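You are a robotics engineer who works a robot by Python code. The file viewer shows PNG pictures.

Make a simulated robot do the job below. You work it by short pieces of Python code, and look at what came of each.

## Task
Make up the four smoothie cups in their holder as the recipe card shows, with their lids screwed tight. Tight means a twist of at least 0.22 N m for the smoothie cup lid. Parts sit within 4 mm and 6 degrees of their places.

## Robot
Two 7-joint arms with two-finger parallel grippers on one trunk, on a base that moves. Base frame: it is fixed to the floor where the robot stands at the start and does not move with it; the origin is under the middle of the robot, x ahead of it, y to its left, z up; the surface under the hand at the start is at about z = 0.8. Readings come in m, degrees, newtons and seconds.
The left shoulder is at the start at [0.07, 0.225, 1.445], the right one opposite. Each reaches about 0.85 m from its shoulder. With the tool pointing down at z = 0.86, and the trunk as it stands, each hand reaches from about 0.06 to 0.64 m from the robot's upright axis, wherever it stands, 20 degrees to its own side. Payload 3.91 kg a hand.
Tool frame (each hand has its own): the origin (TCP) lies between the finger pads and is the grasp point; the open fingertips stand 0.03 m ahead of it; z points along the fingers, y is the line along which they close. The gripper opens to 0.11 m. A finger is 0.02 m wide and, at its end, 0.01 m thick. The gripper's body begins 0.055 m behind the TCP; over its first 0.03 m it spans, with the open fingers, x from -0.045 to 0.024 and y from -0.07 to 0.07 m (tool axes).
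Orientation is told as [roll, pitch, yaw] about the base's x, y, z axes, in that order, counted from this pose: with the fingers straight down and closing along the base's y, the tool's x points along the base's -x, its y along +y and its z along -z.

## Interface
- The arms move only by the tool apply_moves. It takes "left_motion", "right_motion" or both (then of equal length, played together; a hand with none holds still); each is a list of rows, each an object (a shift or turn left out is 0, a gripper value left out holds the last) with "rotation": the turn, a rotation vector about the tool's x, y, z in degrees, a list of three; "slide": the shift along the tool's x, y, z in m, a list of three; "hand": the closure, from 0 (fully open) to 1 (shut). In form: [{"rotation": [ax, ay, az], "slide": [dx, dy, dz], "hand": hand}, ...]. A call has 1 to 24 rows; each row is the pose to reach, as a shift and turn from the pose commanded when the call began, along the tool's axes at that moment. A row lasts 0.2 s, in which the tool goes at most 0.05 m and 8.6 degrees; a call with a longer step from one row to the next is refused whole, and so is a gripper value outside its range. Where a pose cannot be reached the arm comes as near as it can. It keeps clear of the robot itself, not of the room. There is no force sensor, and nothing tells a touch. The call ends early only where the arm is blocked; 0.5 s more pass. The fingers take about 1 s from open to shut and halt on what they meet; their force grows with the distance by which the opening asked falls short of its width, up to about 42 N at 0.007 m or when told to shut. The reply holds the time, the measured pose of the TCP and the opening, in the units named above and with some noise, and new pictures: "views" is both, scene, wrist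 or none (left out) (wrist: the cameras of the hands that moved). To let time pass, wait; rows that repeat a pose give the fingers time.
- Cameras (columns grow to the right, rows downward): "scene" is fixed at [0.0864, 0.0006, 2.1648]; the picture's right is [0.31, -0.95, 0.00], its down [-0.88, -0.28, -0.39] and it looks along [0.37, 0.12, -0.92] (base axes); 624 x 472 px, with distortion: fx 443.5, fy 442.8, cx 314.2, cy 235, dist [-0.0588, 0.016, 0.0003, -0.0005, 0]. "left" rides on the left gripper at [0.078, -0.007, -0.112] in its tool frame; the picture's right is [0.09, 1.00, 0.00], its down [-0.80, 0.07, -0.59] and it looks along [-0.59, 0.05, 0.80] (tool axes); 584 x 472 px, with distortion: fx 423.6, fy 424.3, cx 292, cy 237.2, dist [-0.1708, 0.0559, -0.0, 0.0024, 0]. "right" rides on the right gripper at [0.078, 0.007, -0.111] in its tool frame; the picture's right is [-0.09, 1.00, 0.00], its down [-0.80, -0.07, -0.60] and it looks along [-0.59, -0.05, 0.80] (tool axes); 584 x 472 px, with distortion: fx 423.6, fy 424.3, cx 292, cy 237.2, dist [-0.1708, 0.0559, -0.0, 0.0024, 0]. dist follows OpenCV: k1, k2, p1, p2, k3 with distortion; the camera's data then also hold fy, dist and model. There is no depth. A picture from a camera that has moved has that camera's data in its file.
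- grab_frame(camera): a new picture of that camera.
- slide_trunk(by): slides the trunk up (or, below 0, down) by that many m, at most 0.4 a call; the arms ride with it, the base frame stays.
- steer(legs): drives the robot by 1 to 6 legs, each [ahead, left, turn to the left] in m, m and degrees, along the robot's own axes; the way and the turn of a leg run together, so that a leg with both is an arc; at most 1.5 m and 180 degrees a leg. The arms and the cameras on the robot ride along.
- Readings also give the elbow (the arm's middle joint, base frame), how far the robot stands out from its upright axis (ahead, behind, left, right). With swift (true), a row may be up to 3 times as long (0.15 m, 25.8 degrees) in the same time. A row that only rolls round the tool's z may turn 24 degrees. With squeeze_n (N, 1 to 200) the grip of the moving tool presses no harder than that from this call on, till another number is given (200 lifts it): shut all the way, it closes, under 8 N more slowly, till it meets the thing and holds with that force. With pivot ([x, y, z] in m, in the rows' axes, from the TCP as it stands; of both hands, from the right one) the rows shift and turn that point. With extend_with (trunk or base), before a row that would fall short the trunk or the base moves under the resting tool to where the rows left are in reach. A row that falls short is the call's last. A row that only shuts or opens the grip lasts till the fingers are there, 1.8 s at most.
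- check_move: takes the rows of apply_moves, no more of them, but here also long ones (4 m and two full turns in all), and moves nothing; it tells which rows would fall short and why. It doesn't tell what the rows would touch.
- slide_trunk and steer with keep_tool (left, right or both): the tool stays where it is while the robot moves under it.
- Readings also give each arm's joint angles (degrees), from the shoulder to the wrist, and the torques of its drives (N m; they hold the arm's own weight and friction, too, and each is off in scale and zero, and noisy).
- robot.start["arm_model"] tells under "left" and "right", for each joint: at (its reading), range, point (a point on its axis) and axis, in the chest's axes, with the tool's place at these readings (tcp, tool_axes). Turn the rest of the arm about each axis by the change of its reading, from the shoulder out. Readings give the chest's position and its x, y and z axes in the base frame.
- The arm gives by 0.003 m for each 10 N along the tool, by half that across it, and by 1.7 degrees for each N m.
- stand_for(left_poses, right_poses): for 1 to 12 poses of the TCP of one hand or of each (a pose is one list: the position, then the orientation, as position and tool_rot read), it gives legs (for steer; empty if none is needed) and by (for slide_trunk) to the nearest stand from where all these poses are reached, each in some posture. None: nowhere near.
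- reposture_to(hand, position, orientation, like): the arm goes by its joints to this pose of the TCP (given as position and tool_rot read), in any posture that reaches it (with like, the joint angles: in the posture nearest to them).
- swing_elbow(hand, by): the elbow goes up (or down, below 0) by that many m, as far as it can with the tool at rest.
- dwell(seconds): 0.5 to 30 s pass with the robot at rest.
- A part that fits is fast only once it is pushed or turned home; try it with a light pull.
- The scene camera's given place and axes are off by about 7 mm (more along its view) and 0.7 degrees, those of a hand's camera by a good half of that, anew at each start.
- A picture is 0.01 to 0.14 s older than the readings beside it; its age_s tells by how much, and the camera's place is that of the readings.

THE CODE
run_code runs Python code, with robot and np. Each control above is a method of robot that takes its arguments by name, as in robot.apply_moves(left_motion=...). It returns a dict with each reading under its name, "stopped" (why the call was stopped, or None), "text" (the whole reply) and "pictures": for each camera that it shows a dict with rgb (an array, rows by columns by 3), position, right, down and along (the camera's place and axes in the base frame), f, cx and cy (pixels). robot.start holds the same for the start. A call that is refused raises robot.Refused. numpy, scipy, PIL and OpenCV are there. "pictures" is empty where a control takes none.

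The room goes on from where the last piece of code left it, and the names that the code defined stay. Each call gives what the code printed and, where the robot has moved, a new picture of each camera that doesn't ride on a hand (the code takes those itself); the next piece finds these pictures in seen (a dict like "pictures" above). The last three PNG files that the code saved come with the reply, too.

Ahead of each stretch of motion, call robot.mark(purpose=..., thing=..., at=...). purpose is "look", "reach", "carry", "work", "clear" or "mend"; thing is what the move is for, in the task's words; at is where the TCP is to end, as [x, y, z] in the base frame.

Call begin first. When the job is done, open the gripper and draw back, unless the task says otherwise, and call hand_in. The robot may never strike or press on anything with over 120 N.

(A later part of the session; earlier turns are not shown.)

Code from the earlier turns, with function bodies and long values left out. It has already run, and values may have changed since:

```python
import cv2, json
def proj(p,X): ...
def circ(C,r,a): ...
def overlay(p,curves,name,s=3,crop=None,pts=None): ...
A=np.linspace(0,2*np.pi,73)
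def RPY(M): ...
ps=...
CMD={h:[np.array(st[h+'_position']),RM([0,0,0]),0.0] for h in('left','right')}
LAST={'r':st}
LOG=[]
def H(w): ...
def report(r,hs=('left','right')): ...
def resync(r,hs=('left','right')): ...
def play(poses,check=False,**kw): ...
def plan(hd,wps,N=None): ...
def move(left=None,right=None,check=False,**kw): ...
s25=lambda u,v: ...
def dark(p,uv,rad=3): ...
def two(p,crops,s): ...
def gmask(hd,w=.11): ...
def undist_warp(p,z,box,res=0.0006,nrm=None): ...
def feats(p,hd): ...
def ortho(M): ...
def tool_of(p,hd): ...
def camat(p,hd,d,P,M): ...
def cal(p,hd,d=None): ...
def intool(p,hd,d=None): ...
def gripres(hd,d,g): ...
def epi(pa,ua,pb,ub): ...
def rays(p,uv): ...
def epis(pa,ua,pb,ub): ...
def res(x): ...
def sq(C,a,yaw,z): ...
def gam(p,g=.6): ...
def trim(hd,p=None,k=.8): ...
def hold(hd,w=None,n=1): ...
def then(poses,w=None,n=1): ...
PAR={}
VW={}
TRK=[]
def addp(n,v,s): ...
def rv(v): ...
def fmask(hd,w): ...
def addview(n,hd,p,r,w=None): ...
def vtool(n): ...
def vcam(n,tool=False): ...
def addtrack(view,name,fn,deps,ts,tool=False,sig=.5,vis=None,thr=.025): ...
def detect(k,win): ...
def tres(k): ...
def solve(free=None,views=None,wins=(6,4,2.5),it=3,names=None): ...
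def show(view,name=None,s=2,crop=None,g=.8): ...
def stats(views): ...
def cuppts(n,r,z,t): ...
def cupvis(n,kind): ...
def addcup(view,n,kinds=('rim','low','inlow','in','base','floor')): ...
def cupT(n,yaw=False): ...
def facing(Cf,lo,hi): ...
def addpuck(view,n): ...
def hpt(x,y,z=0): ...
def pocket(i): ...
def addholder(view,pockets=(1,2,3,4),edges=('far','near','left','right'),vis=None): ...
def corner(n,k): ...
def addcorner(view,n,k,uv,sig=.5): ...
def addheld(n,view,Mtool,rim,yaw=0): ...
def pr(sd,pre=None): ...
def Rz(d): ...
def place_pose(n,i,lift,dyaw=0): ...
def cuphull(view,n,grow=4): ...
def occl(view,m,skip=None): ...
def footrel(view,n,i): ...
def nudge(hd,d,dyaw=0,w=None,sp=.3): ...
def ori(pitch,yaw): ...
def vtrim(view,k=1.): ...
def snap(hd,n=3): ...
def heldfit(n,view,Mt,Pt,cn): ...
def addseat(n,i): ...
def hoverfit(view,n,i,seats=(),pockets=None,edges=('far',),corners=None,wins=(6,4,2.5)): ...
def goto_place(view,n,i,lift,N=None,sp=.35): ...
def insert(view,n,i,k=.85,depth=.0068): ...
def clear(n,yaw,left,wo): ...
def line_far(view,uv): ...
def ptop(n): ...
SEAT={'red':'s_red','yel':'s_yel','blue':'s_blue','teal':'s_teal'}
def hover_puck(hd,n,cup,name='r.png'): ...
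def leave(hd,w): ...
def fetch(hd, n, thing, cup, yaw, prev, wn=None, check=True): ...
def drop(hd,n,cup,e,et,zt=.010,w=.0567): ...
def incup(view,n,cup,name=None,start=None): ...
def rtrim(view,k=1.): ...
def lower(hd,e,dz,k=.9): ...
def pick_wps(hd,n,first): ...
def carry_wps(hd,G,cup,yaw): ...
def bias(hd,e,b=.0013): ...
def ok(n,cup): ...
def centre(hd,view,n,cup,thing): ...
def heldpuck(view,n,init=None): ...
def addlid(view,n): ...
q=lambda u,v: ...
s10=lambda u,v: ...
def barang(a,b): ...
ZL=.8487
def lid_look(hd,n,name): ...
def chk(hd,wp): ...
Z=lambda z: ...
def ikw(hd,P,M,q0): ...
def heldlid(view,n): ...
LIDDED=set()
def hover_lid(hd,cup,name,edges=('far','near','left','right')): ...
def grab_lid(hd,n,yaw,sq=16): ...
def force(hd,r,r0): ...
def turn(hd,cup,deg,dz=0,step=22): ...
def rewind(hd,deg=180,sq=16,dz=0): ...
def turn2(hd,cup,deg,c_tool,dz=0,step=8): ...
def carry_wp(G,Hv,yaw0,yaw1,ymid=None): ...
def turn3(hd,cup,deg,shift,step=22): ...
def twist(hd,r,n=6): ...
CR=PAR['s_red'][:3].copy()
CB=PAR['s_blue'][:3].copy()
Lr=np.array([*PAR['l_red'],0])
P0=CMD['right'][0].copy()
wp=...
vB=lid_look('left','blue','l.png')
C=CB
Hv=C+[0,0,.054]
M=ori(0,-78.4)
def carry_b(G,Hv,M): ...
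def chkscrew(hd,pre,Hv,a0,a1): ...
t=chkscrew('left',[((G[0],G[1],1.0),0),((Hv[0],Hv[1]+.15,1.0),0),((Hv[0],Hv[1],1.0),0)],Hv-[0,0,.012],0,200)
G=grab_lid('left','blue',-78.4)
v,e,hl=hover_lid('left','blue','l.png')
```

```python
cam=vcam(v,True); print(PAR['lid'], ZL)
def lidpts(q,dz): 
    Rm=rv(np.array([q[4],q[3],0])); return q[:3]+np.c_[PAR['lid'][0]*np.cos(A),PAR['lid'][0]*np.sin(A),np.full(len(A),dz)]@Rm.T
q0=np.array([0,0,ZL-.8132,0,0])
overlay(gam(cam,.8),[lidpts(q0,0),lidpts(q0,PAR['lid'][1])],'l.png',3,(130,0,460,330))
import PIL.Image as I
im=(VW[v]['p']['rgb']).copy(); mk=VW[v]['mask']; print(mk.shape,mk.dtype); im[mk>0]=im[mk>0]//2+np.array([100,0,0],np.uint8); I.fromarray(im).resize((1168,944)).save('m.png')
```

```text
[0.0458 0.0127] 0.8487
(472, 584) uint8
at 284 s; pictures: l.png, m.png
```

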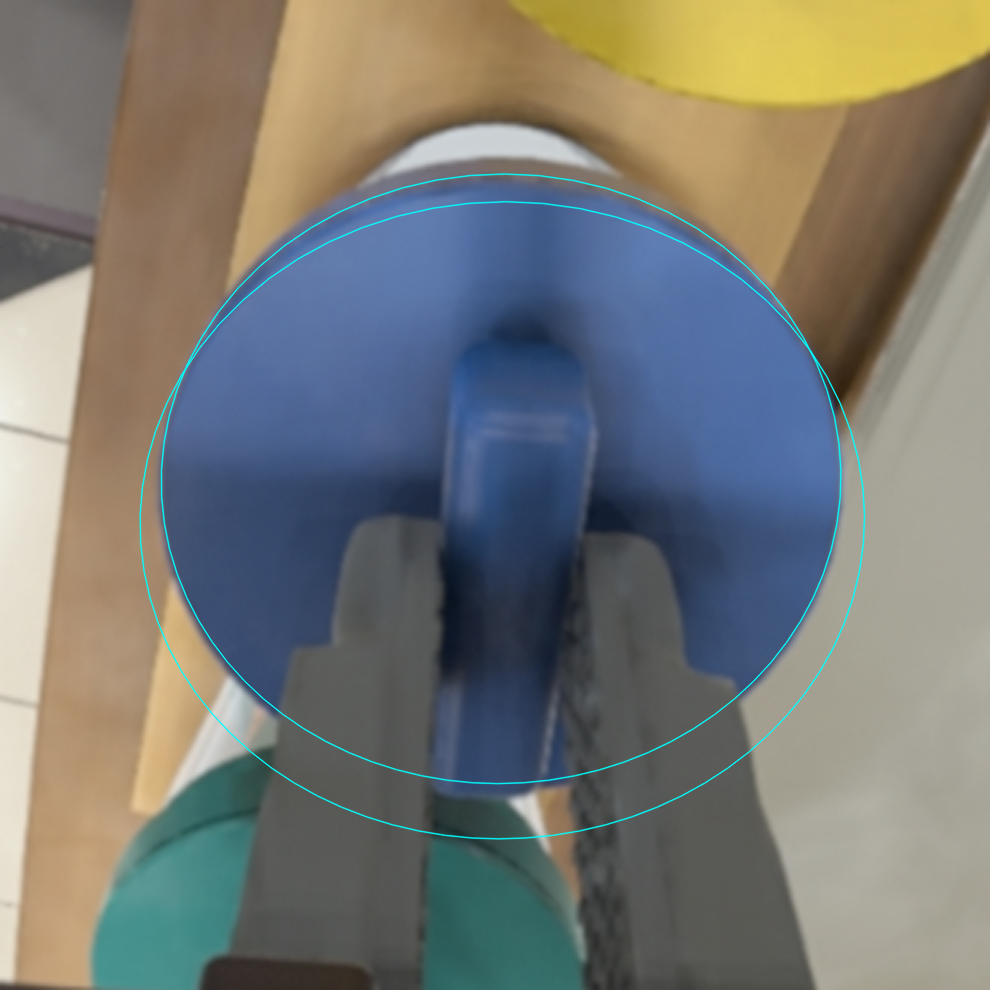

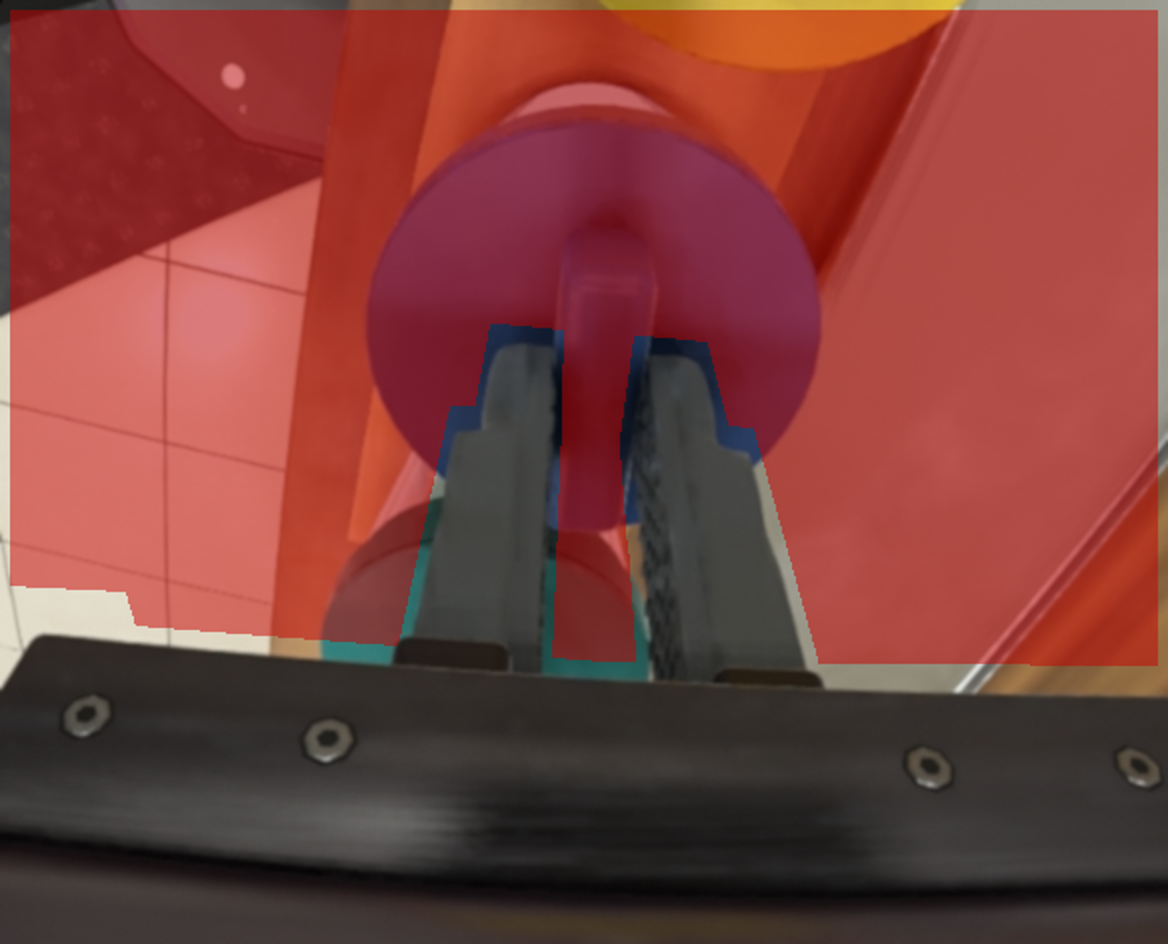

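```python
def heldlid(view,n,z0=None):
    best=None
    for zz in ([ZL-.8132,ZL-.8132+.006,ZL-.8132+.012] if z0 is None else [z0]):
        nm='hl_'+n+view; addp(nm,[0,0,zz,0,0],[.003,.0004,.004,.015,.004]); PAR[nm]=np.array([0,0,zz,0,0.]); ts=np.linspace(0,2*np.pi,120,endpoint=False)
        def pts(t,dz):
            q=PAR[nm]; Rm=rv(np.array([q[4],q[3],0])); return q[:3]+np.c_[PAR['lid'][0]*np.cos(t),PAR['lid'][0]*np.sin(t),np.full(len(t),dz)]@Rm.T
        addtrack(view,nm+'.top',lambda t:pts(t,0),[nm,'lid'],ts,True,vis=lambda X,C:X[:,0]<.015)
        addtrack(view,nm+'.topn',lambda t:pts(t,0),[nm,'lid'],ts,True,sig=.9,vis=lambda X,C:X[:,0]>.036,thr=.01)
        addtrack(view,nm+'.bot',lambda t:pts(t,PAR['lid'][1]),[nm,'lid'],ts,True,vis=lambda X,C:X[:,0]>.034)
        solve([nm],[view],wins=(7,4,3),names=[nm])
        sc=sum((np.abs(tres(k))<1.5).sum() for k in TRK if k['view']==view and k['name'].startswith(nm) and len(k['t']))
        if best is None or sc>best[0]+3: best=(sc,PAR[nm].copy())
    PAR[nm]=best[1]; solve([nm],[view],wins=(3,),names=[nm]); X=np.r_[pts(A,0),pts(A,PAR['lid'][1])]
    m=np.zeros((472,584),np.uint8); cv2.fillConvexPoly(m,cv2.convexHull(proj(vcam(view,True),X).astype(np.int32)),255)
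    return nm,cv2.dilate(m,np.ones((7,7),np.uint8)),lambda:pts(A[:-1],PAR['lid'][1]).mean(0)
v,e,hl=hover_lid('left','blue','l.png')
q=PAR[hl]; cam=vcam(v,True)
bar=lambda z:np.array([[.0265,.008,z],[.0265,-.008,z],[-.0265,-.008,z],[-.0265,.008,z],[.0265,.008,z]])+q[:3]
overlay(gam(cam,.7),[lidpts(q,0),lidpts(q,PAR['lid'][1]),bar(0),bar(-.024)],'m.png',4,(170,30,430,300))
for L in LOG[-3:]: print(L['time_s'],L['left_position'],L['left_grip_width'],L['left_joint torques'])
```

```text
L85 [0.5 0.  0.2] [ 0.01 -0.03  0.02] hl_blueL85.top:46/0.18 hl_blueL85.topn:24/0.15 hl_blueL85.bot:27/0.24 H.far:5/0.03 H.near:16/0.08
lid in tool [-0.0006 -0.      0.0471 -0.0051  0.0006] bottom-rim [ 0.     -0.0007 -0.0054] tool-rim [-0.0002 -0.0002  0.0544] tilt [  0.1   0.1 -78.4]
277.4 [0.3811, 0.3676, 0.9317] 0.0316 [4.41, 3.6, 2.58, 4.82, 0.06, -0.03, -0.1]
280.3 [0.3837, 0.3691, 0.8485] 0.0153 [5.15, 5.04, 1.68, 4.58, 0.0, -0.19, 0.0]
283.6 [0.3835, 0.031, 0.9667] 0.0153 [9.2, -3.34, 5.18, 3.23, 0.0, -0.03, -0.04]
at 284 s; pictures: l.png, m.png
```

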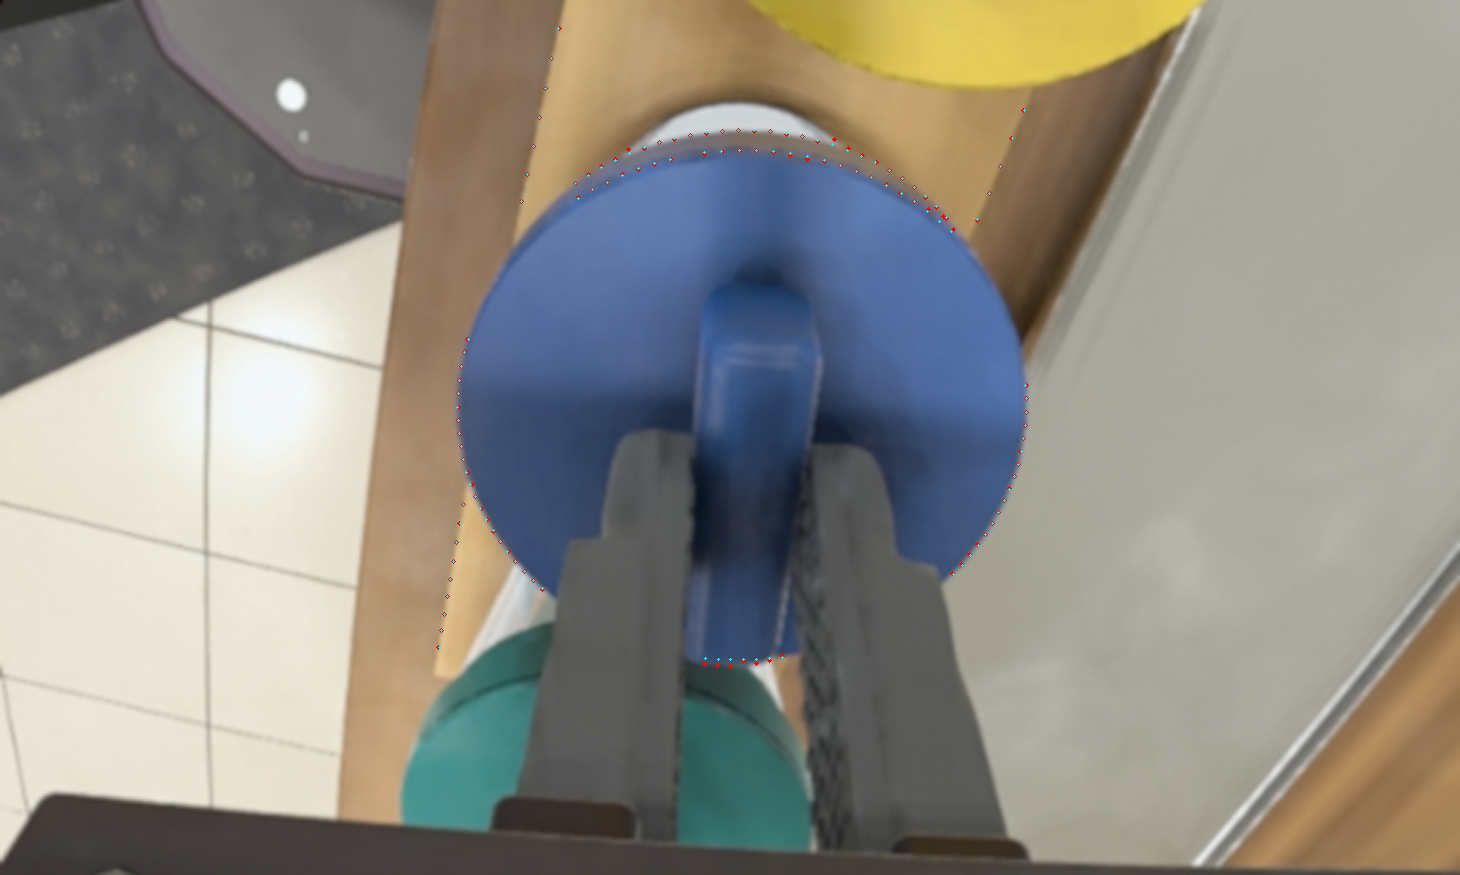

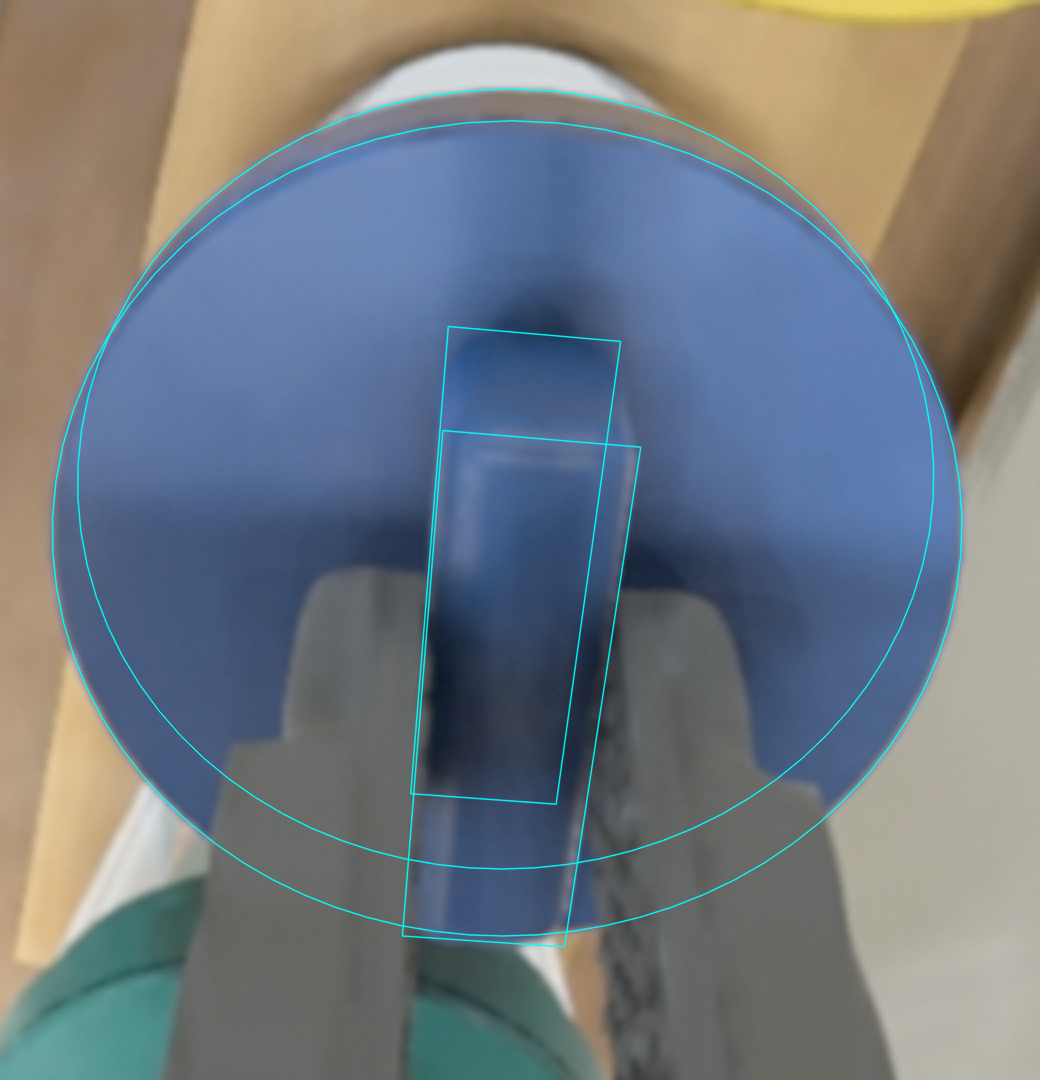

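```python
P,M,g=CMD['left']; r0=LAST['r']
r=play({'left':[(P+[0,.0005,-.003],M,g)]})
print(force('left',r,r0))
v,e,hl=hover_lid('left','blue','l.png')
```

```text
t 283.9 stopped None
  left [0.3835, 0.031, 0.9666] [-0.1, -0.1, -78.5] w 0.0153 err [-1.3 -1.1  2.7] q [66.4, -3.1, -117.1, 102.2, -70.7, -28.8, 117.7] tq [7.89, -1.8, 3.49, 1.56, 0.24, -0.17, -0.06]
  ! left joints allow a turn about the tool's z of: [140.0, -60.0]
[-0.8  1.1 10.1]
L86 [1.  0.  0.6] [ 0.01 -0.07  0.  ] hl_blueL86.top:45/0.18 hl_blueL86.topn:23/0.20 hl_blueL86.bot:27/0.17 H.far:5/0.17 H.near:15/0.09
lid in tool [-0.0006  0.      0.0471 -0.0045  0.0001] bottom-rim [-0.0001 -0.0013 -0.0056] tool-rim [-0.0003 -0.0007  0.0542] tilt [  0.    0.  -78.4]
at 284 s; pictures: scene, l.png
```

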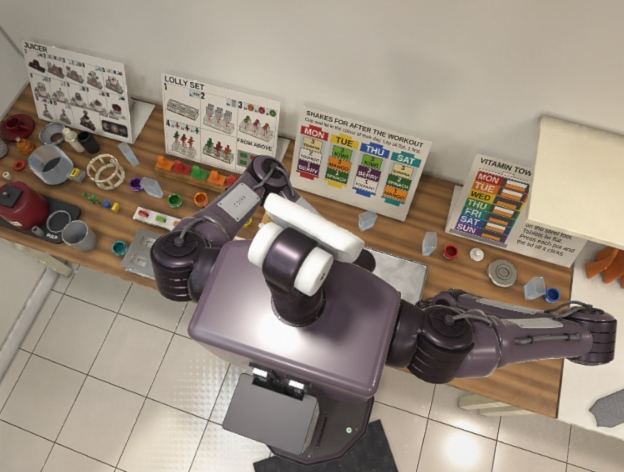

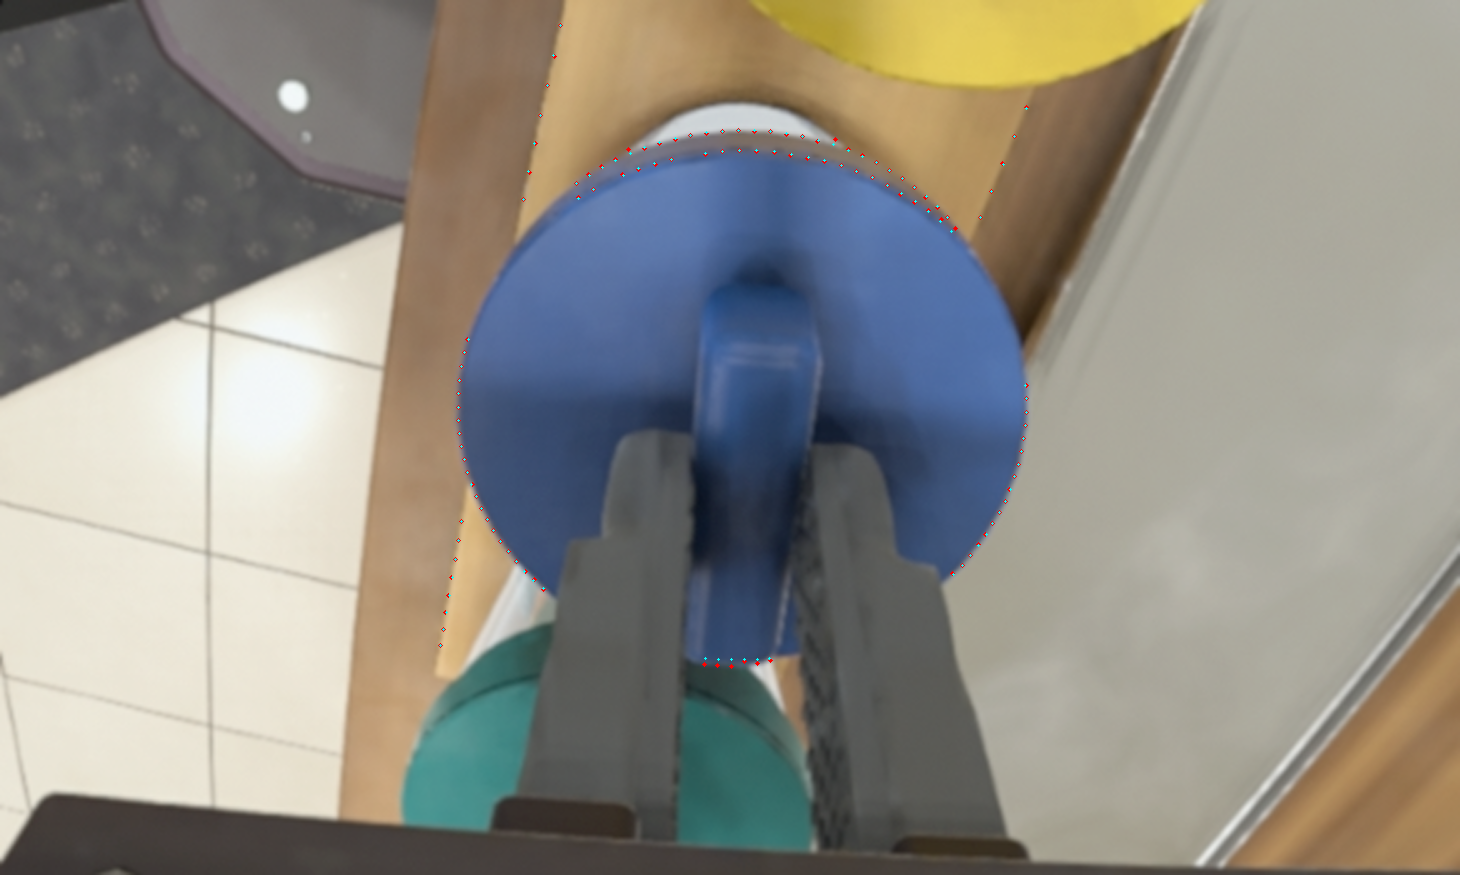

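```python
robot.mark(purpose='work',thing='blue smoothie cup lid',at=(C+[0,0,.042]).tolist())
r=turn3('left','blue',200,[0,.0003,-.0003])
v,e,hl=hover_lid('left','blue','l.png')
```

```text
t 286.3 stopped None
  left [0.3842, 0.0311, 0.9637] [0.0, -0.1, 81.8] w 0.0153 err [-0.6 -1.3  0.1] q [77.1, -10.3, -126.4, 104.0, -60.4, -20.6, -75.3] tq [9.54, -2.79, 5.25, 1.95, 0.17, -0.4, -0.09]
  ! left joints allow a turn about the tool's z of: [70.0, -260.0]
  turned 200 lag [0.  0.1 0.2] tq7 -0.09 z 0.9637
L87 [0.8 0.  0.8] [-0.01 -0.05  0.02] hl_blueL87.top:40/0.26 hl_blueL87.topn:24/0.52 hl_blueL87.bot:27/0.26 H.far:6/0.14 H.near:6/0.15
lid in tool [-0.0004 -0.      0.0462 -0.0064  0.001 ] bottom-rim [ 0.     -0.0003 -0.0076] tool-rim [-0.0001 -0.0008  0.0513] tilt [ 0.  -0.1 81.8]
at 286 s; pictures: scene, l.png
```

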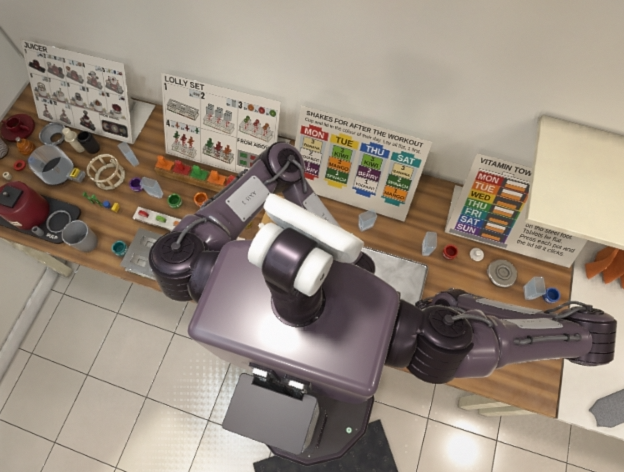

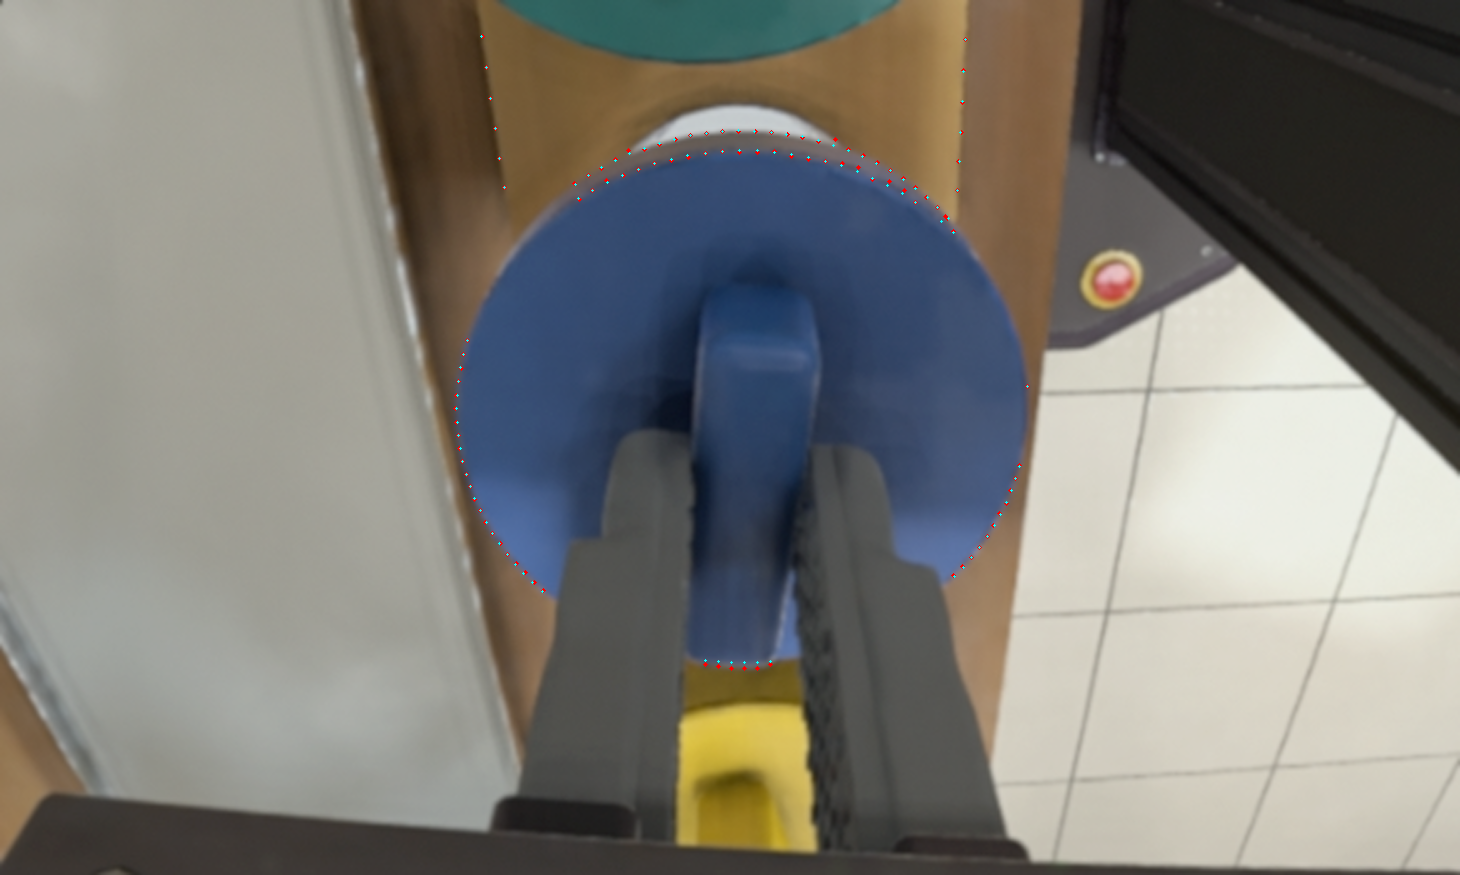

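```python
def rewind(hd,deg=180,sq=16,dz=0):
    P,M,g=CMD[hd]; go=H(.068); s=(M.T@np.array([0,0,dz])).tolist(); a0=8 if dz else 0; n=int(np.ceil((deg-a0)/23))
    ang=([a0] if dz else [])+list(np.linspace(a0,deg,n+1)[1:])
    mot=[{'hand':go}]+[{'slide':s,'rotation':[0,0,-float(x)],'hand':go} for x in ang]
    mot+=[{'slide':s,'rotation':[0,0,-deg],'hand':go},{'slide':s,'rotation':[0,0,-deg],'hand':1.0}]
    r=robot.apply_moves(**{hd+'_motion':mot},squeeze_n=sq); CMD[hd]=[P+[0,0,dz],M@rv(np.array([0,0,-np.radians(deg)])),1.0]; report(r,[hd]); return r
r=rewind('left',180,dz=-.009)
assert .012<r['left_grip_width']<.017
r=turn3('left','blue',125,[0,0,-.0015])
v,e,hl=hover_lid('left','blue','l.png')
```

```text
t 292.9 stopped None
  left [0.3839, 0.0315, 0.9535] [0.0, 0.2, -98.6] w 0.0154 err [-0.9 -0.9 -1.1] q [59.3, 0.1, -112.5, 99.6, -74.2, -34.6, 92.3] tq [9.08, -4.63, 5.84, 4.4, 0.16, -0.14, 0.02]
  ! left joints allow a turn about the tool's z of: [170.0, -90.0]
t 295.0 stopped None
  left [0.384, 0.0323, 0.9509] [-0.1, 0.1, 136.6] w 0.0154 err [-0.8 -0.1 -2.2] q [74.0, -9.3, -126.8, 101.8, -60.1, -22.8, -23.3] tq [9.71, -2.08, 5.4, 3.92, -0.26, 0.12, 0.01]
  ! left joints allow a turn about the tool's z of: [80.0, -210.0]
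  turned 325 lag [-0.1 -0.1  0. ] tq7 0.01 z 0.9509
L88 [ 0.7 -0.1 -0.5] [-0.01 -0.04  0.01] hl_blueL88.top:43/0.29 hl_blueL88.topn:25/0.90 hl_blueL88.bot:24/0.15 H.near:3/0.15 H.left:1/0.10
lid in tool [-0.001   0.0001  0.0348 -0.0126 -0.0015] bottom-rim [ 0.0001  0.0005 -0.0096] tool-rim [ 0.0009 -0.0001  0.0379] tilt [ -0.1   0.2 136.6]
at 295 s; pictures: scene, l.png
```

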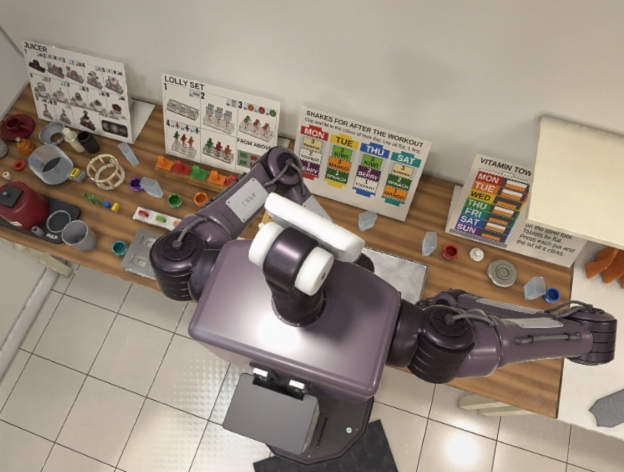

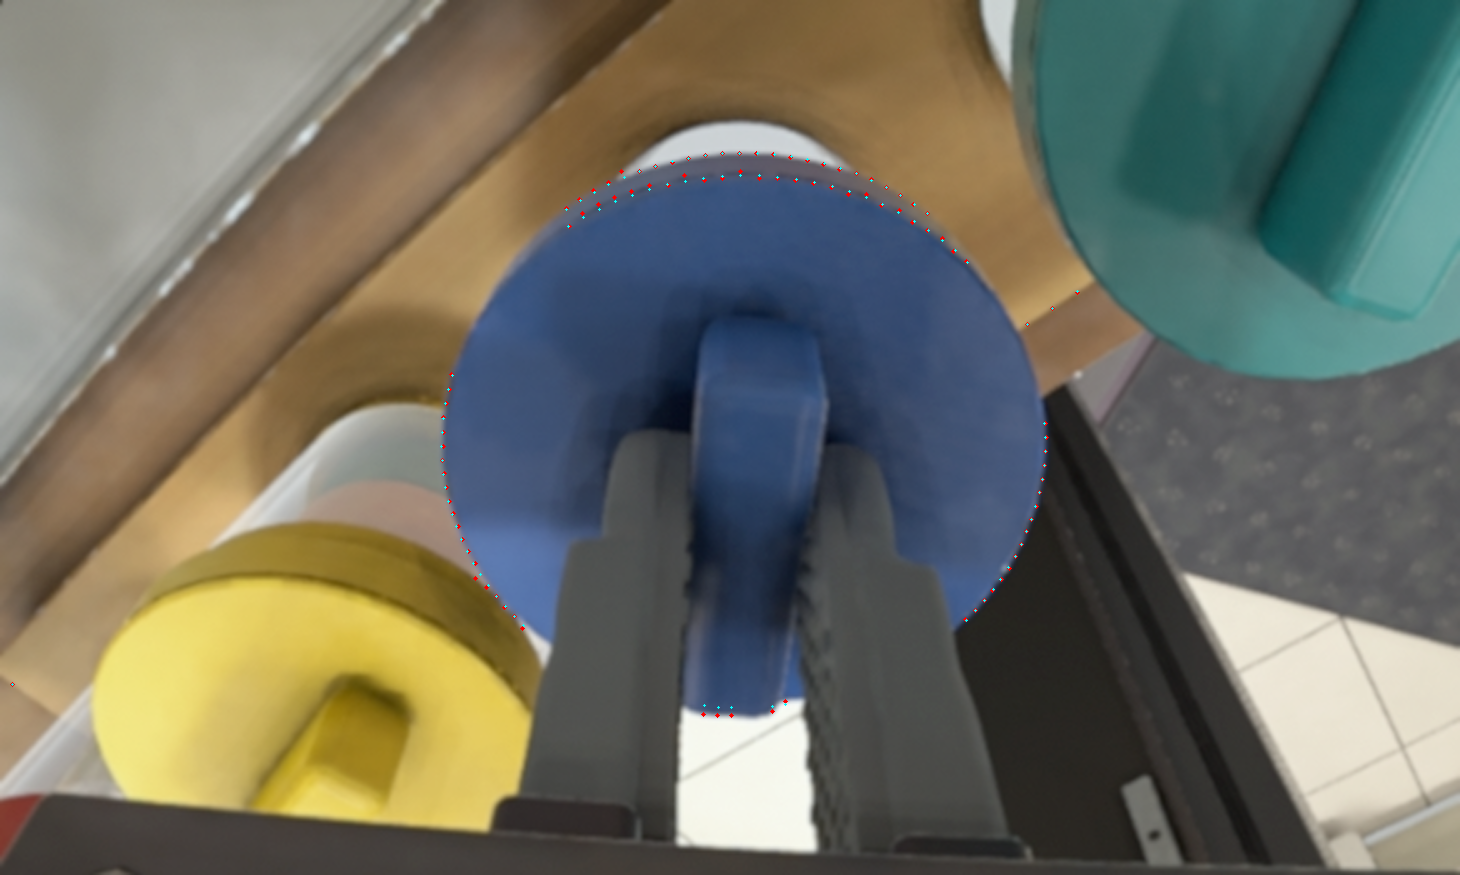

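```python
r=turn2('left','blue',22,(-.0005,0),dz=.0002); print(twist('left',r,0))
```

```text
t 296.0 None turned 347 lag 0.3 tq [9.12, -3.36, 4.52, 4.16, -0.19, 0.39, -0.33] z 0.9507 w 0.0154 j7 -44.2
(np.float64(0.28300000000000003), 1)
at 296 s; pictures: scene
```

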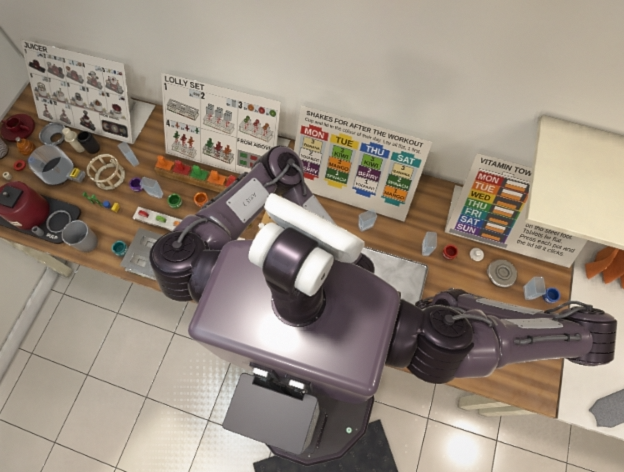

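```python
r=turn2('left','blue',10,(-.0005,0),dz=.0001); print(twist('left',r,0))
v,e,hl=hover_lid('left','blue','l.png')
```

```text
t 296.7 None turned 357 lag 0.7 tq [9.61, -3.49, 5.21, 4.21, -0.26, 0.47, -0.43] z 0.9507 w 0.0155 j7 -54.7
(np.float64(0.383), 1)
L89 [1.5 0.  0.2] [ 0.   -0.08 -0.02] hl_blueL89.top:38/0.17 hl_blueL89.topn:25/0.42 hl_blueL89.bot:27/0.32 H.far:14/0.09 H.near:4/0.04
lid in tool [-0.001   0.      0.0355 -0.0022  0.0008] bottom-rim [ 0.0005  0.0016 -0.0099] tool-rim [0.0006 0.0006 0.0383] tilt [ -0.2   0.1 105.3]
at 297 s; pictures: scene, l.png
```

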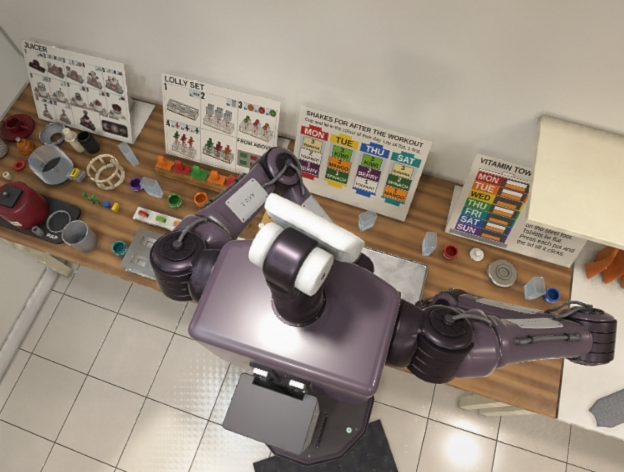

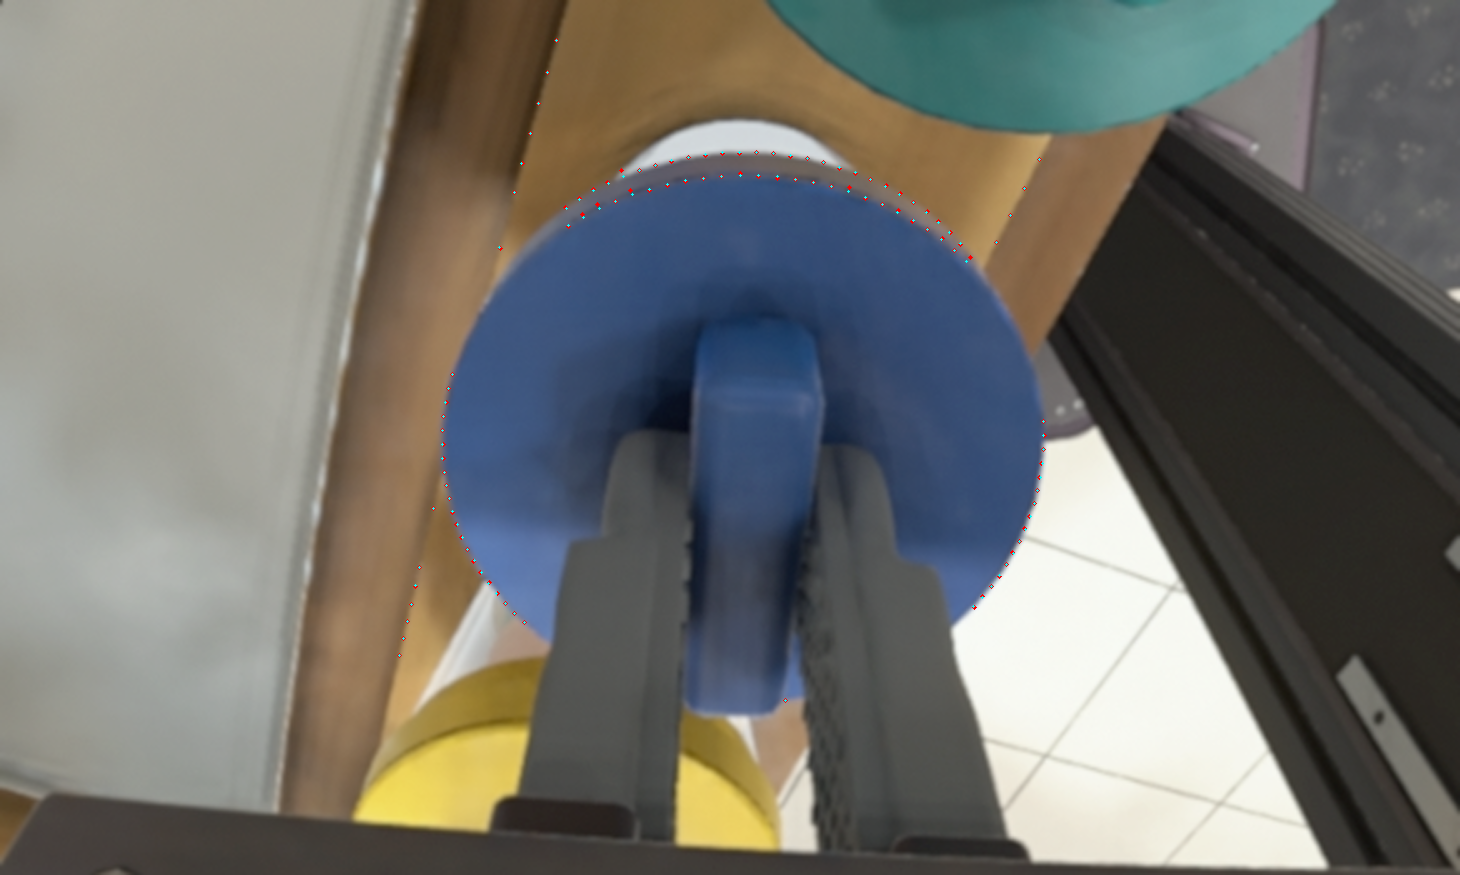

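```python
LIDDED.add('blue')
P0=CMD['left'][0].copy(); Pe=np.array([.37,.46,1.03])
wl=[(P0+[0,0,.035],None,.032,.7,0),((P0[0],P0[1]+.04,1.005),ori(0,110),.032,1,.02),(Pe,ori(0,175),.032,.9)]
t=chk('left',wl); print(t); assert 'every row' in t[1]
robot.mark(purpose='clear',thing='blue smoothie cup lid',at=Pe.tolist())
play({'left':hold('left',.032)})
move(left=wl)
vR=lid_look('right','red','r.png')
G=np.array([*PAR['l_red'],ZL])
robot.mark(purpose='reach',thing='red smoothie cup lid',at=G.tolist())
vtrim(vR,.8)
G=grab_lid('right','red',90.3)
v=snap('right'); nm,_,_=heldlid(v,'red'); print('at grasp',PAR[nm]); show(v,'r.png',2.5,(0,0,584,350))
```

```text
(13, 'every row is in reach')
t 297.7 stopped None
  left [0.3836, 0.0332, 0.9505] [0.0, -0.2, 104.7] w 0.0325 err [-1.   0.9 -2.3] q [73.8, -9.1, -126.4, 101.8, -60.8, -22.7, -55.2] tq [10.4, -2.96, 6.09, 3.21, 0.13, -0.07, -0.08]
  ! left joints allow a turn about the tool's z of: [80.0, -250.0]
t 300.8 stopped None
  left [0.3706, 0.4604, 1.0296] [-0.3, 0.1, 175.0] w 0.0325 err [ 0.6  0.4 -0.4] q [78.0, 109.1, -120.3, 132.8, -53.9, -24.7, -80.7] tq [0.13, 2.78, 3.76, 3.13, 0.07, -0.02, -0.08]
  ! left joints allow a turn about the tool's z of: [90.0, -260.0]
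R90 [-0.  -0.   0.6] [-0.  0.  0.] l_red.top:48/0.35
red [ 0.3839 -0.1769] tool [ 0.3862 -0.176   0.9306] cmd err [0.0017 0.0023 0.0006]
t 303.6 stopped None
  right [0.3828, -0.1761, 0.849] [0.0, -0.1, 90.2] w 0.0153 err [-1.1  0.8  0.3] q [51.7, 55.8, -125.8, 104.8, -22.8, -34.0, 33.8] tq [7.51, 5.62, 4.16, 3.55, 0.13, -0.26, -0.03]
  ! right joints allow a turn about the tool's z of: [150.0, -220.0]
at grasp [ 0.0011  0.      0.0361 -0.0153 -0.0008]
at 304 s; pictures: scene, r.png
```

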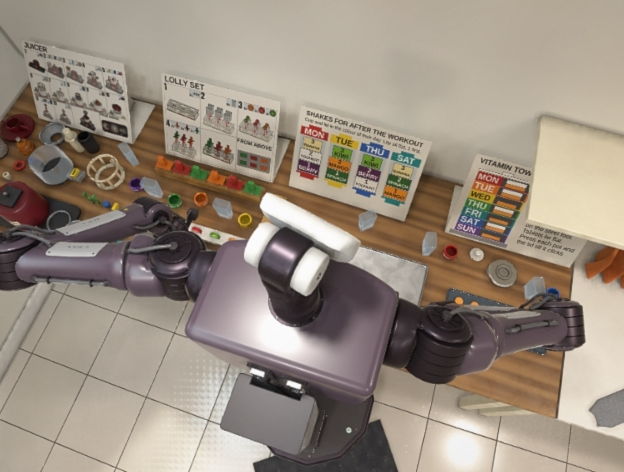

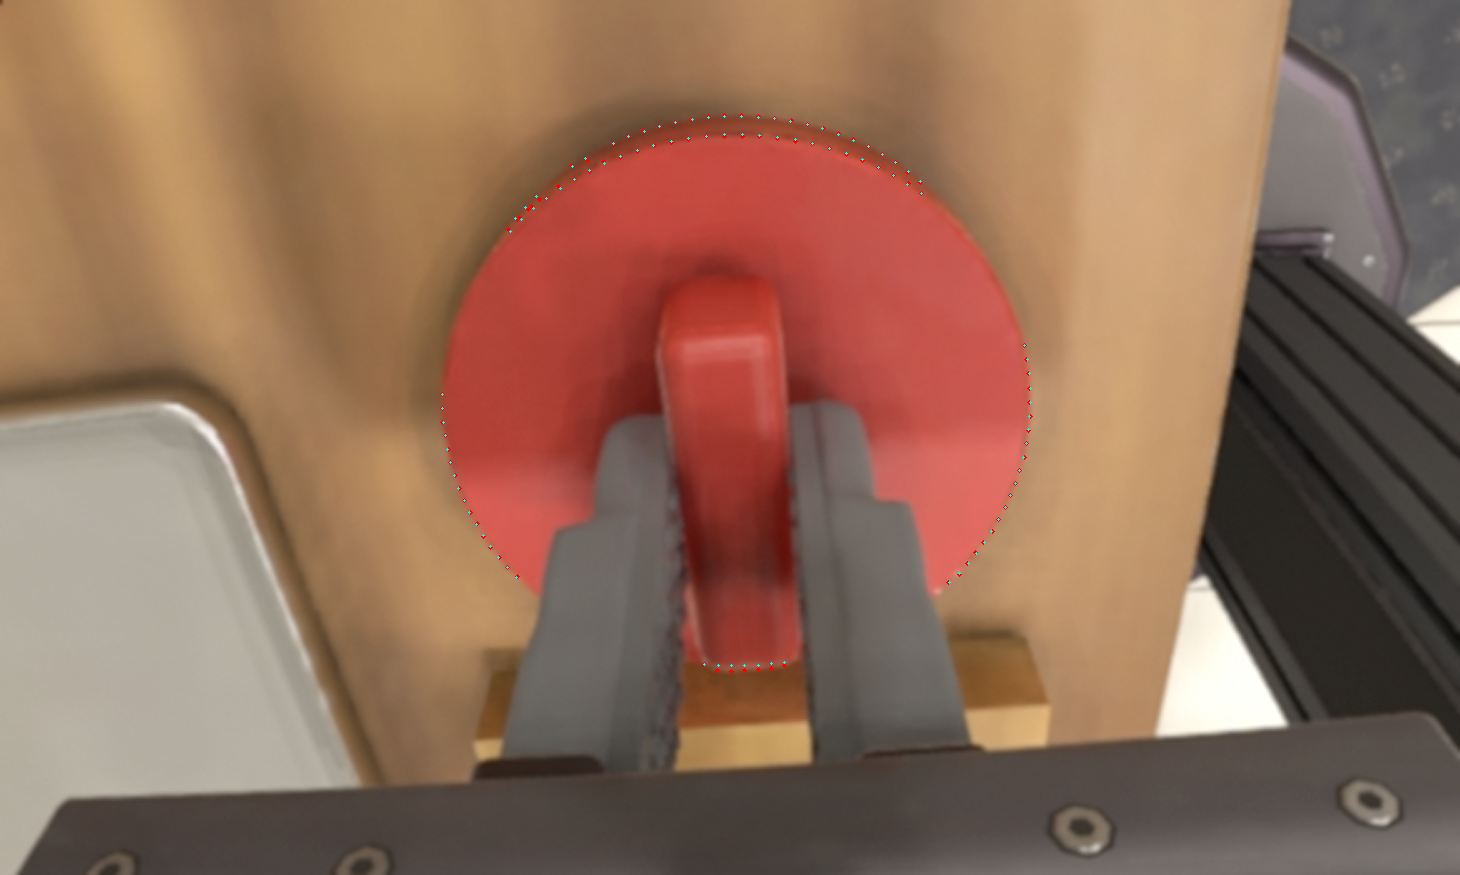

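```python
C=CR; Hv=C+[0,0,.057]
wp=[(G+[0,-.004,.035],None,None,.7,0),(G+[0,-.005,.075],None,None,1,0),((G[0],G[1],1.01),ori(0,112),None,.8)]
t=chk('right',wp); print(t); assert 'every row' in t[1]
robot.mark(purpose='carry',thing='red smoothie cup lid',at=(C+[0,0,.043]).tolist())
move(right=wp)
v=snap('right'); nm,_,_=heldlid(v,'red'); print('lifted',PAR[nm]); assert PAR[nm][2]<.042
rb=LAST['r']
r=robot.steer(legs=[[0,.085,0]]); print(r['text']); LAST['r']=r
for hd in('left','right'):
    d=np.array(r[hd+'_position'])-np.array(rb[hd+'_position']); print(hd,d)
    CMD[hd][0]=CMD[hd][0]+d; CMD[hd][1]=Rz(r['robot x, y, heading'][2]-rb['robot x, y, heading'][2])@CMD[hd][1]
    print((np.array(r[hd+'_position'])-CMD[hd][0]).round(4),RPY(CMD[hd][1]),r[hd+'_tool_rot'])
v=snap('right'); nm,m,_=heldlid(v,'red'); print('after steer',PAR[nm])
rims=[circ((*PAR[SEAT[k]][:2],PAR[SEAT[k]][2]+(.0035 if k in LIDDED else 0)),.0458,A) for k in SEAT]
overlay(gam(vcam(v),.8),rims,'r.png',2,(0,0,584,350))
```

```text
(7, 'every row is in reach')
t 306.0 stopped None
  right [0.3828, -0.1791, 1.0081] [-0.1, 0.0, 112.2] w 0.0153 err [-1.1 -2.2 -1.9] q [70.5, 78.0, -121.6, 135.6, -51.0, -36.9, 23.3] tq [5.49, 3.61, 5.32, 3.6, 0.22, -0.16, -0.08]
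  ! right joints allow a turn about the tool's z of: [140.0, -200.0]
lifted [ 0.0011  0.0001  0.0358 -0.0098 -0.0007]
time_s: 307.8
left_position: [0.3667, 0.546, 1.0292]
left_tool_rot: [0.0, 0.0, 174.9]
left_grip_width: 0.0325
left_joint angles: [78.6, 107.5, -119.8, 129.7, -54.6, -22.0, -81.1]
left_joint torques: [1.75, 1.7, 4.93, 3.75, 0.01, -0.13, -0.04]
left_elbow: [0.1549, 0.6653, 1.4504]
right_position: [0.3808, -0.0927, 1.007]
right_tool_rot: [0.0, -0.1, 112.3]
right_grip_width: 0.0153
right_joint angles: [71.1, 73.4, -120.3, 134.4, -54.4, -35.9, 28.6]
right_joint torques: [7.51, 4.11, 5.99, 3.47, 0.19, -0.15, -0.06]
right_elbow: [0.3287, -0.3558, 1.4038]
trunk travel left (down, up): [-0.94, 0.0]
robot x, y, heading: [0.1641, 0.1541, 0.3]
stands out: [0.314, 0.265, 0.59, 0.576]
chest position: [0.1634, 0.1544, 1.446]
chest axes: [[1.0, 0.0049, -0.0015], [-0.0049, 1.0, -0.0024], [0.0014, 0.0024, 1.0]]
left [-0.0029  0.0839  0.0003]
[-0.0004  0.0021 -0.0011] [  0.    0.  174.9] [0.0, 0.0, 174.9]
right [-0.002   0.0864 -0.0011]
[-0.0011 -0.0022 -0.0019] [  0.    0.  111.9] [0.0, -0.1, 112.3]
after steer [ 0.0011  0.0001  0.0359 -0.0083 -0.0005]
at 308 s; pictures: scene, r.png
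```

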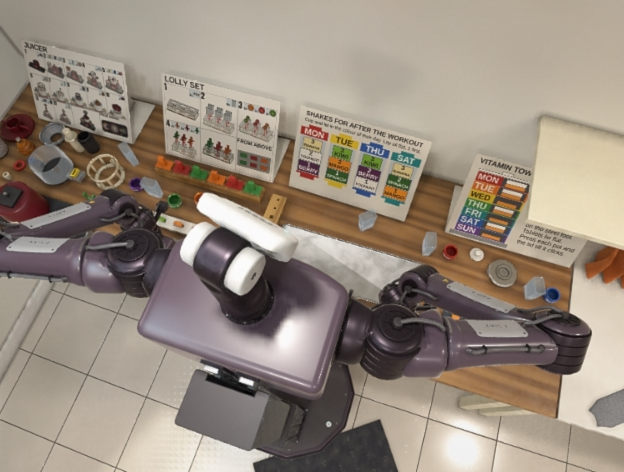

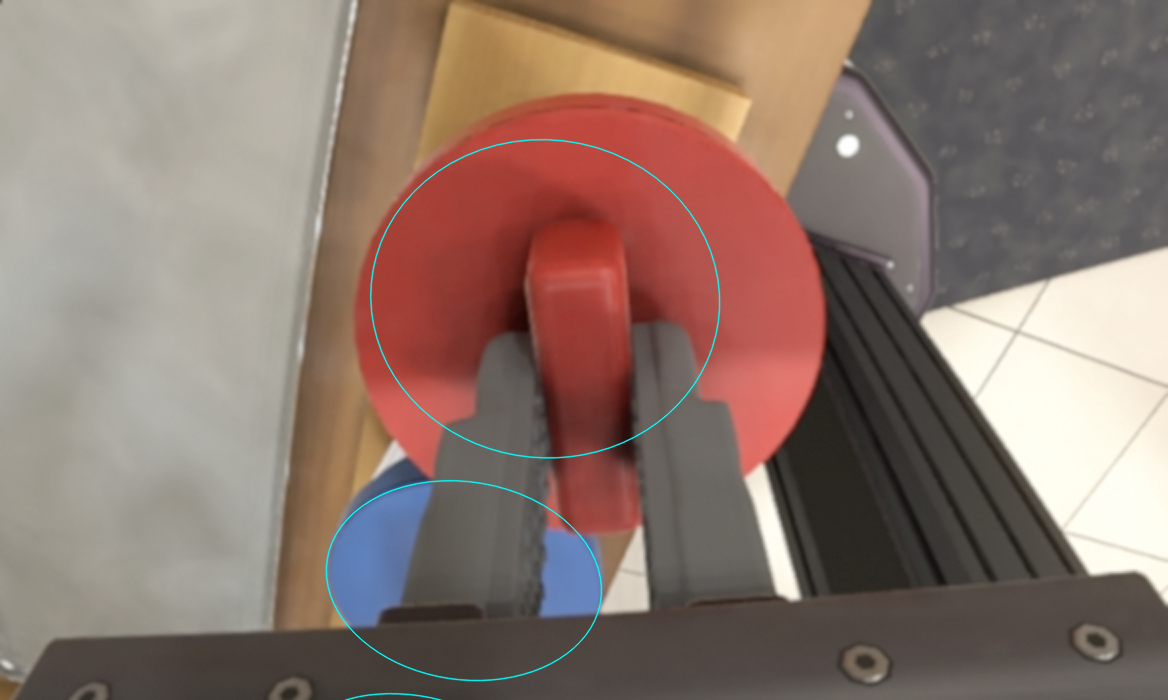

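```python
P0=CMD['right'][0].copy(); M=ori(0,250)
wp=[((Hv[0],.08,1.008),ori(0,180),None,1,.02),((Hv[0],Hv[1]-.01,1.003),ori(0,243),None,1,.015),(Hv+[0,0,.012],M,None,.7,0),(Hv,M,None,.3)]
t=chk('right',wp); print(t); assert 'every row' in t[1]
t=chkscrew('right',[((Hv[0],.08,1.008),-68),((Hv[0],Hv[1],1.003),-131)],Hv-[0,0,.015],-138,62); print(t); assert 'every row' in t
move(right=wp)
v,e,hl=hover_lid('right','red','r.png')
```

```text
(20, 'every row is in reach')
every row is in reach
t 312.0 stopped None
  right [0.3818, 0.2386, 0.9698] [-0.3, 0.0, -109.7] w 0.0153 err [-3.9 -1.9  1. ] q [73.4, -11.7, -120.5, 97.3, -64.7, -19.5, -51.0] tq [11.0, -1.3, 7.83, 1.65, 0.21, -0.32, 0.01]
  ! right joints allow a turn about the tool's z of: [230.0, -70.0]
R94 [ 1.7 -0.7  0.8] [-0.02 -0.14  0.1 ] hl_redR94.top:43/0.22 hl_redR94.topn:24/0.77 hl_redR94.bot:22/0.49 s_red.low:15/0.35 H.far:14/0.22 H.near:3/0.17
lid in tool [ 0.0012 -0.0002  0.0357  0.0041 -0.0003] bottom-rim [-0.0026 -0.0013  0.01  ] tool-rim [-0.0027 -0.0027  0.0584] tilt [  -0.2    0.1 -109.6]
at 312 s; pictures: scene, r.png
```

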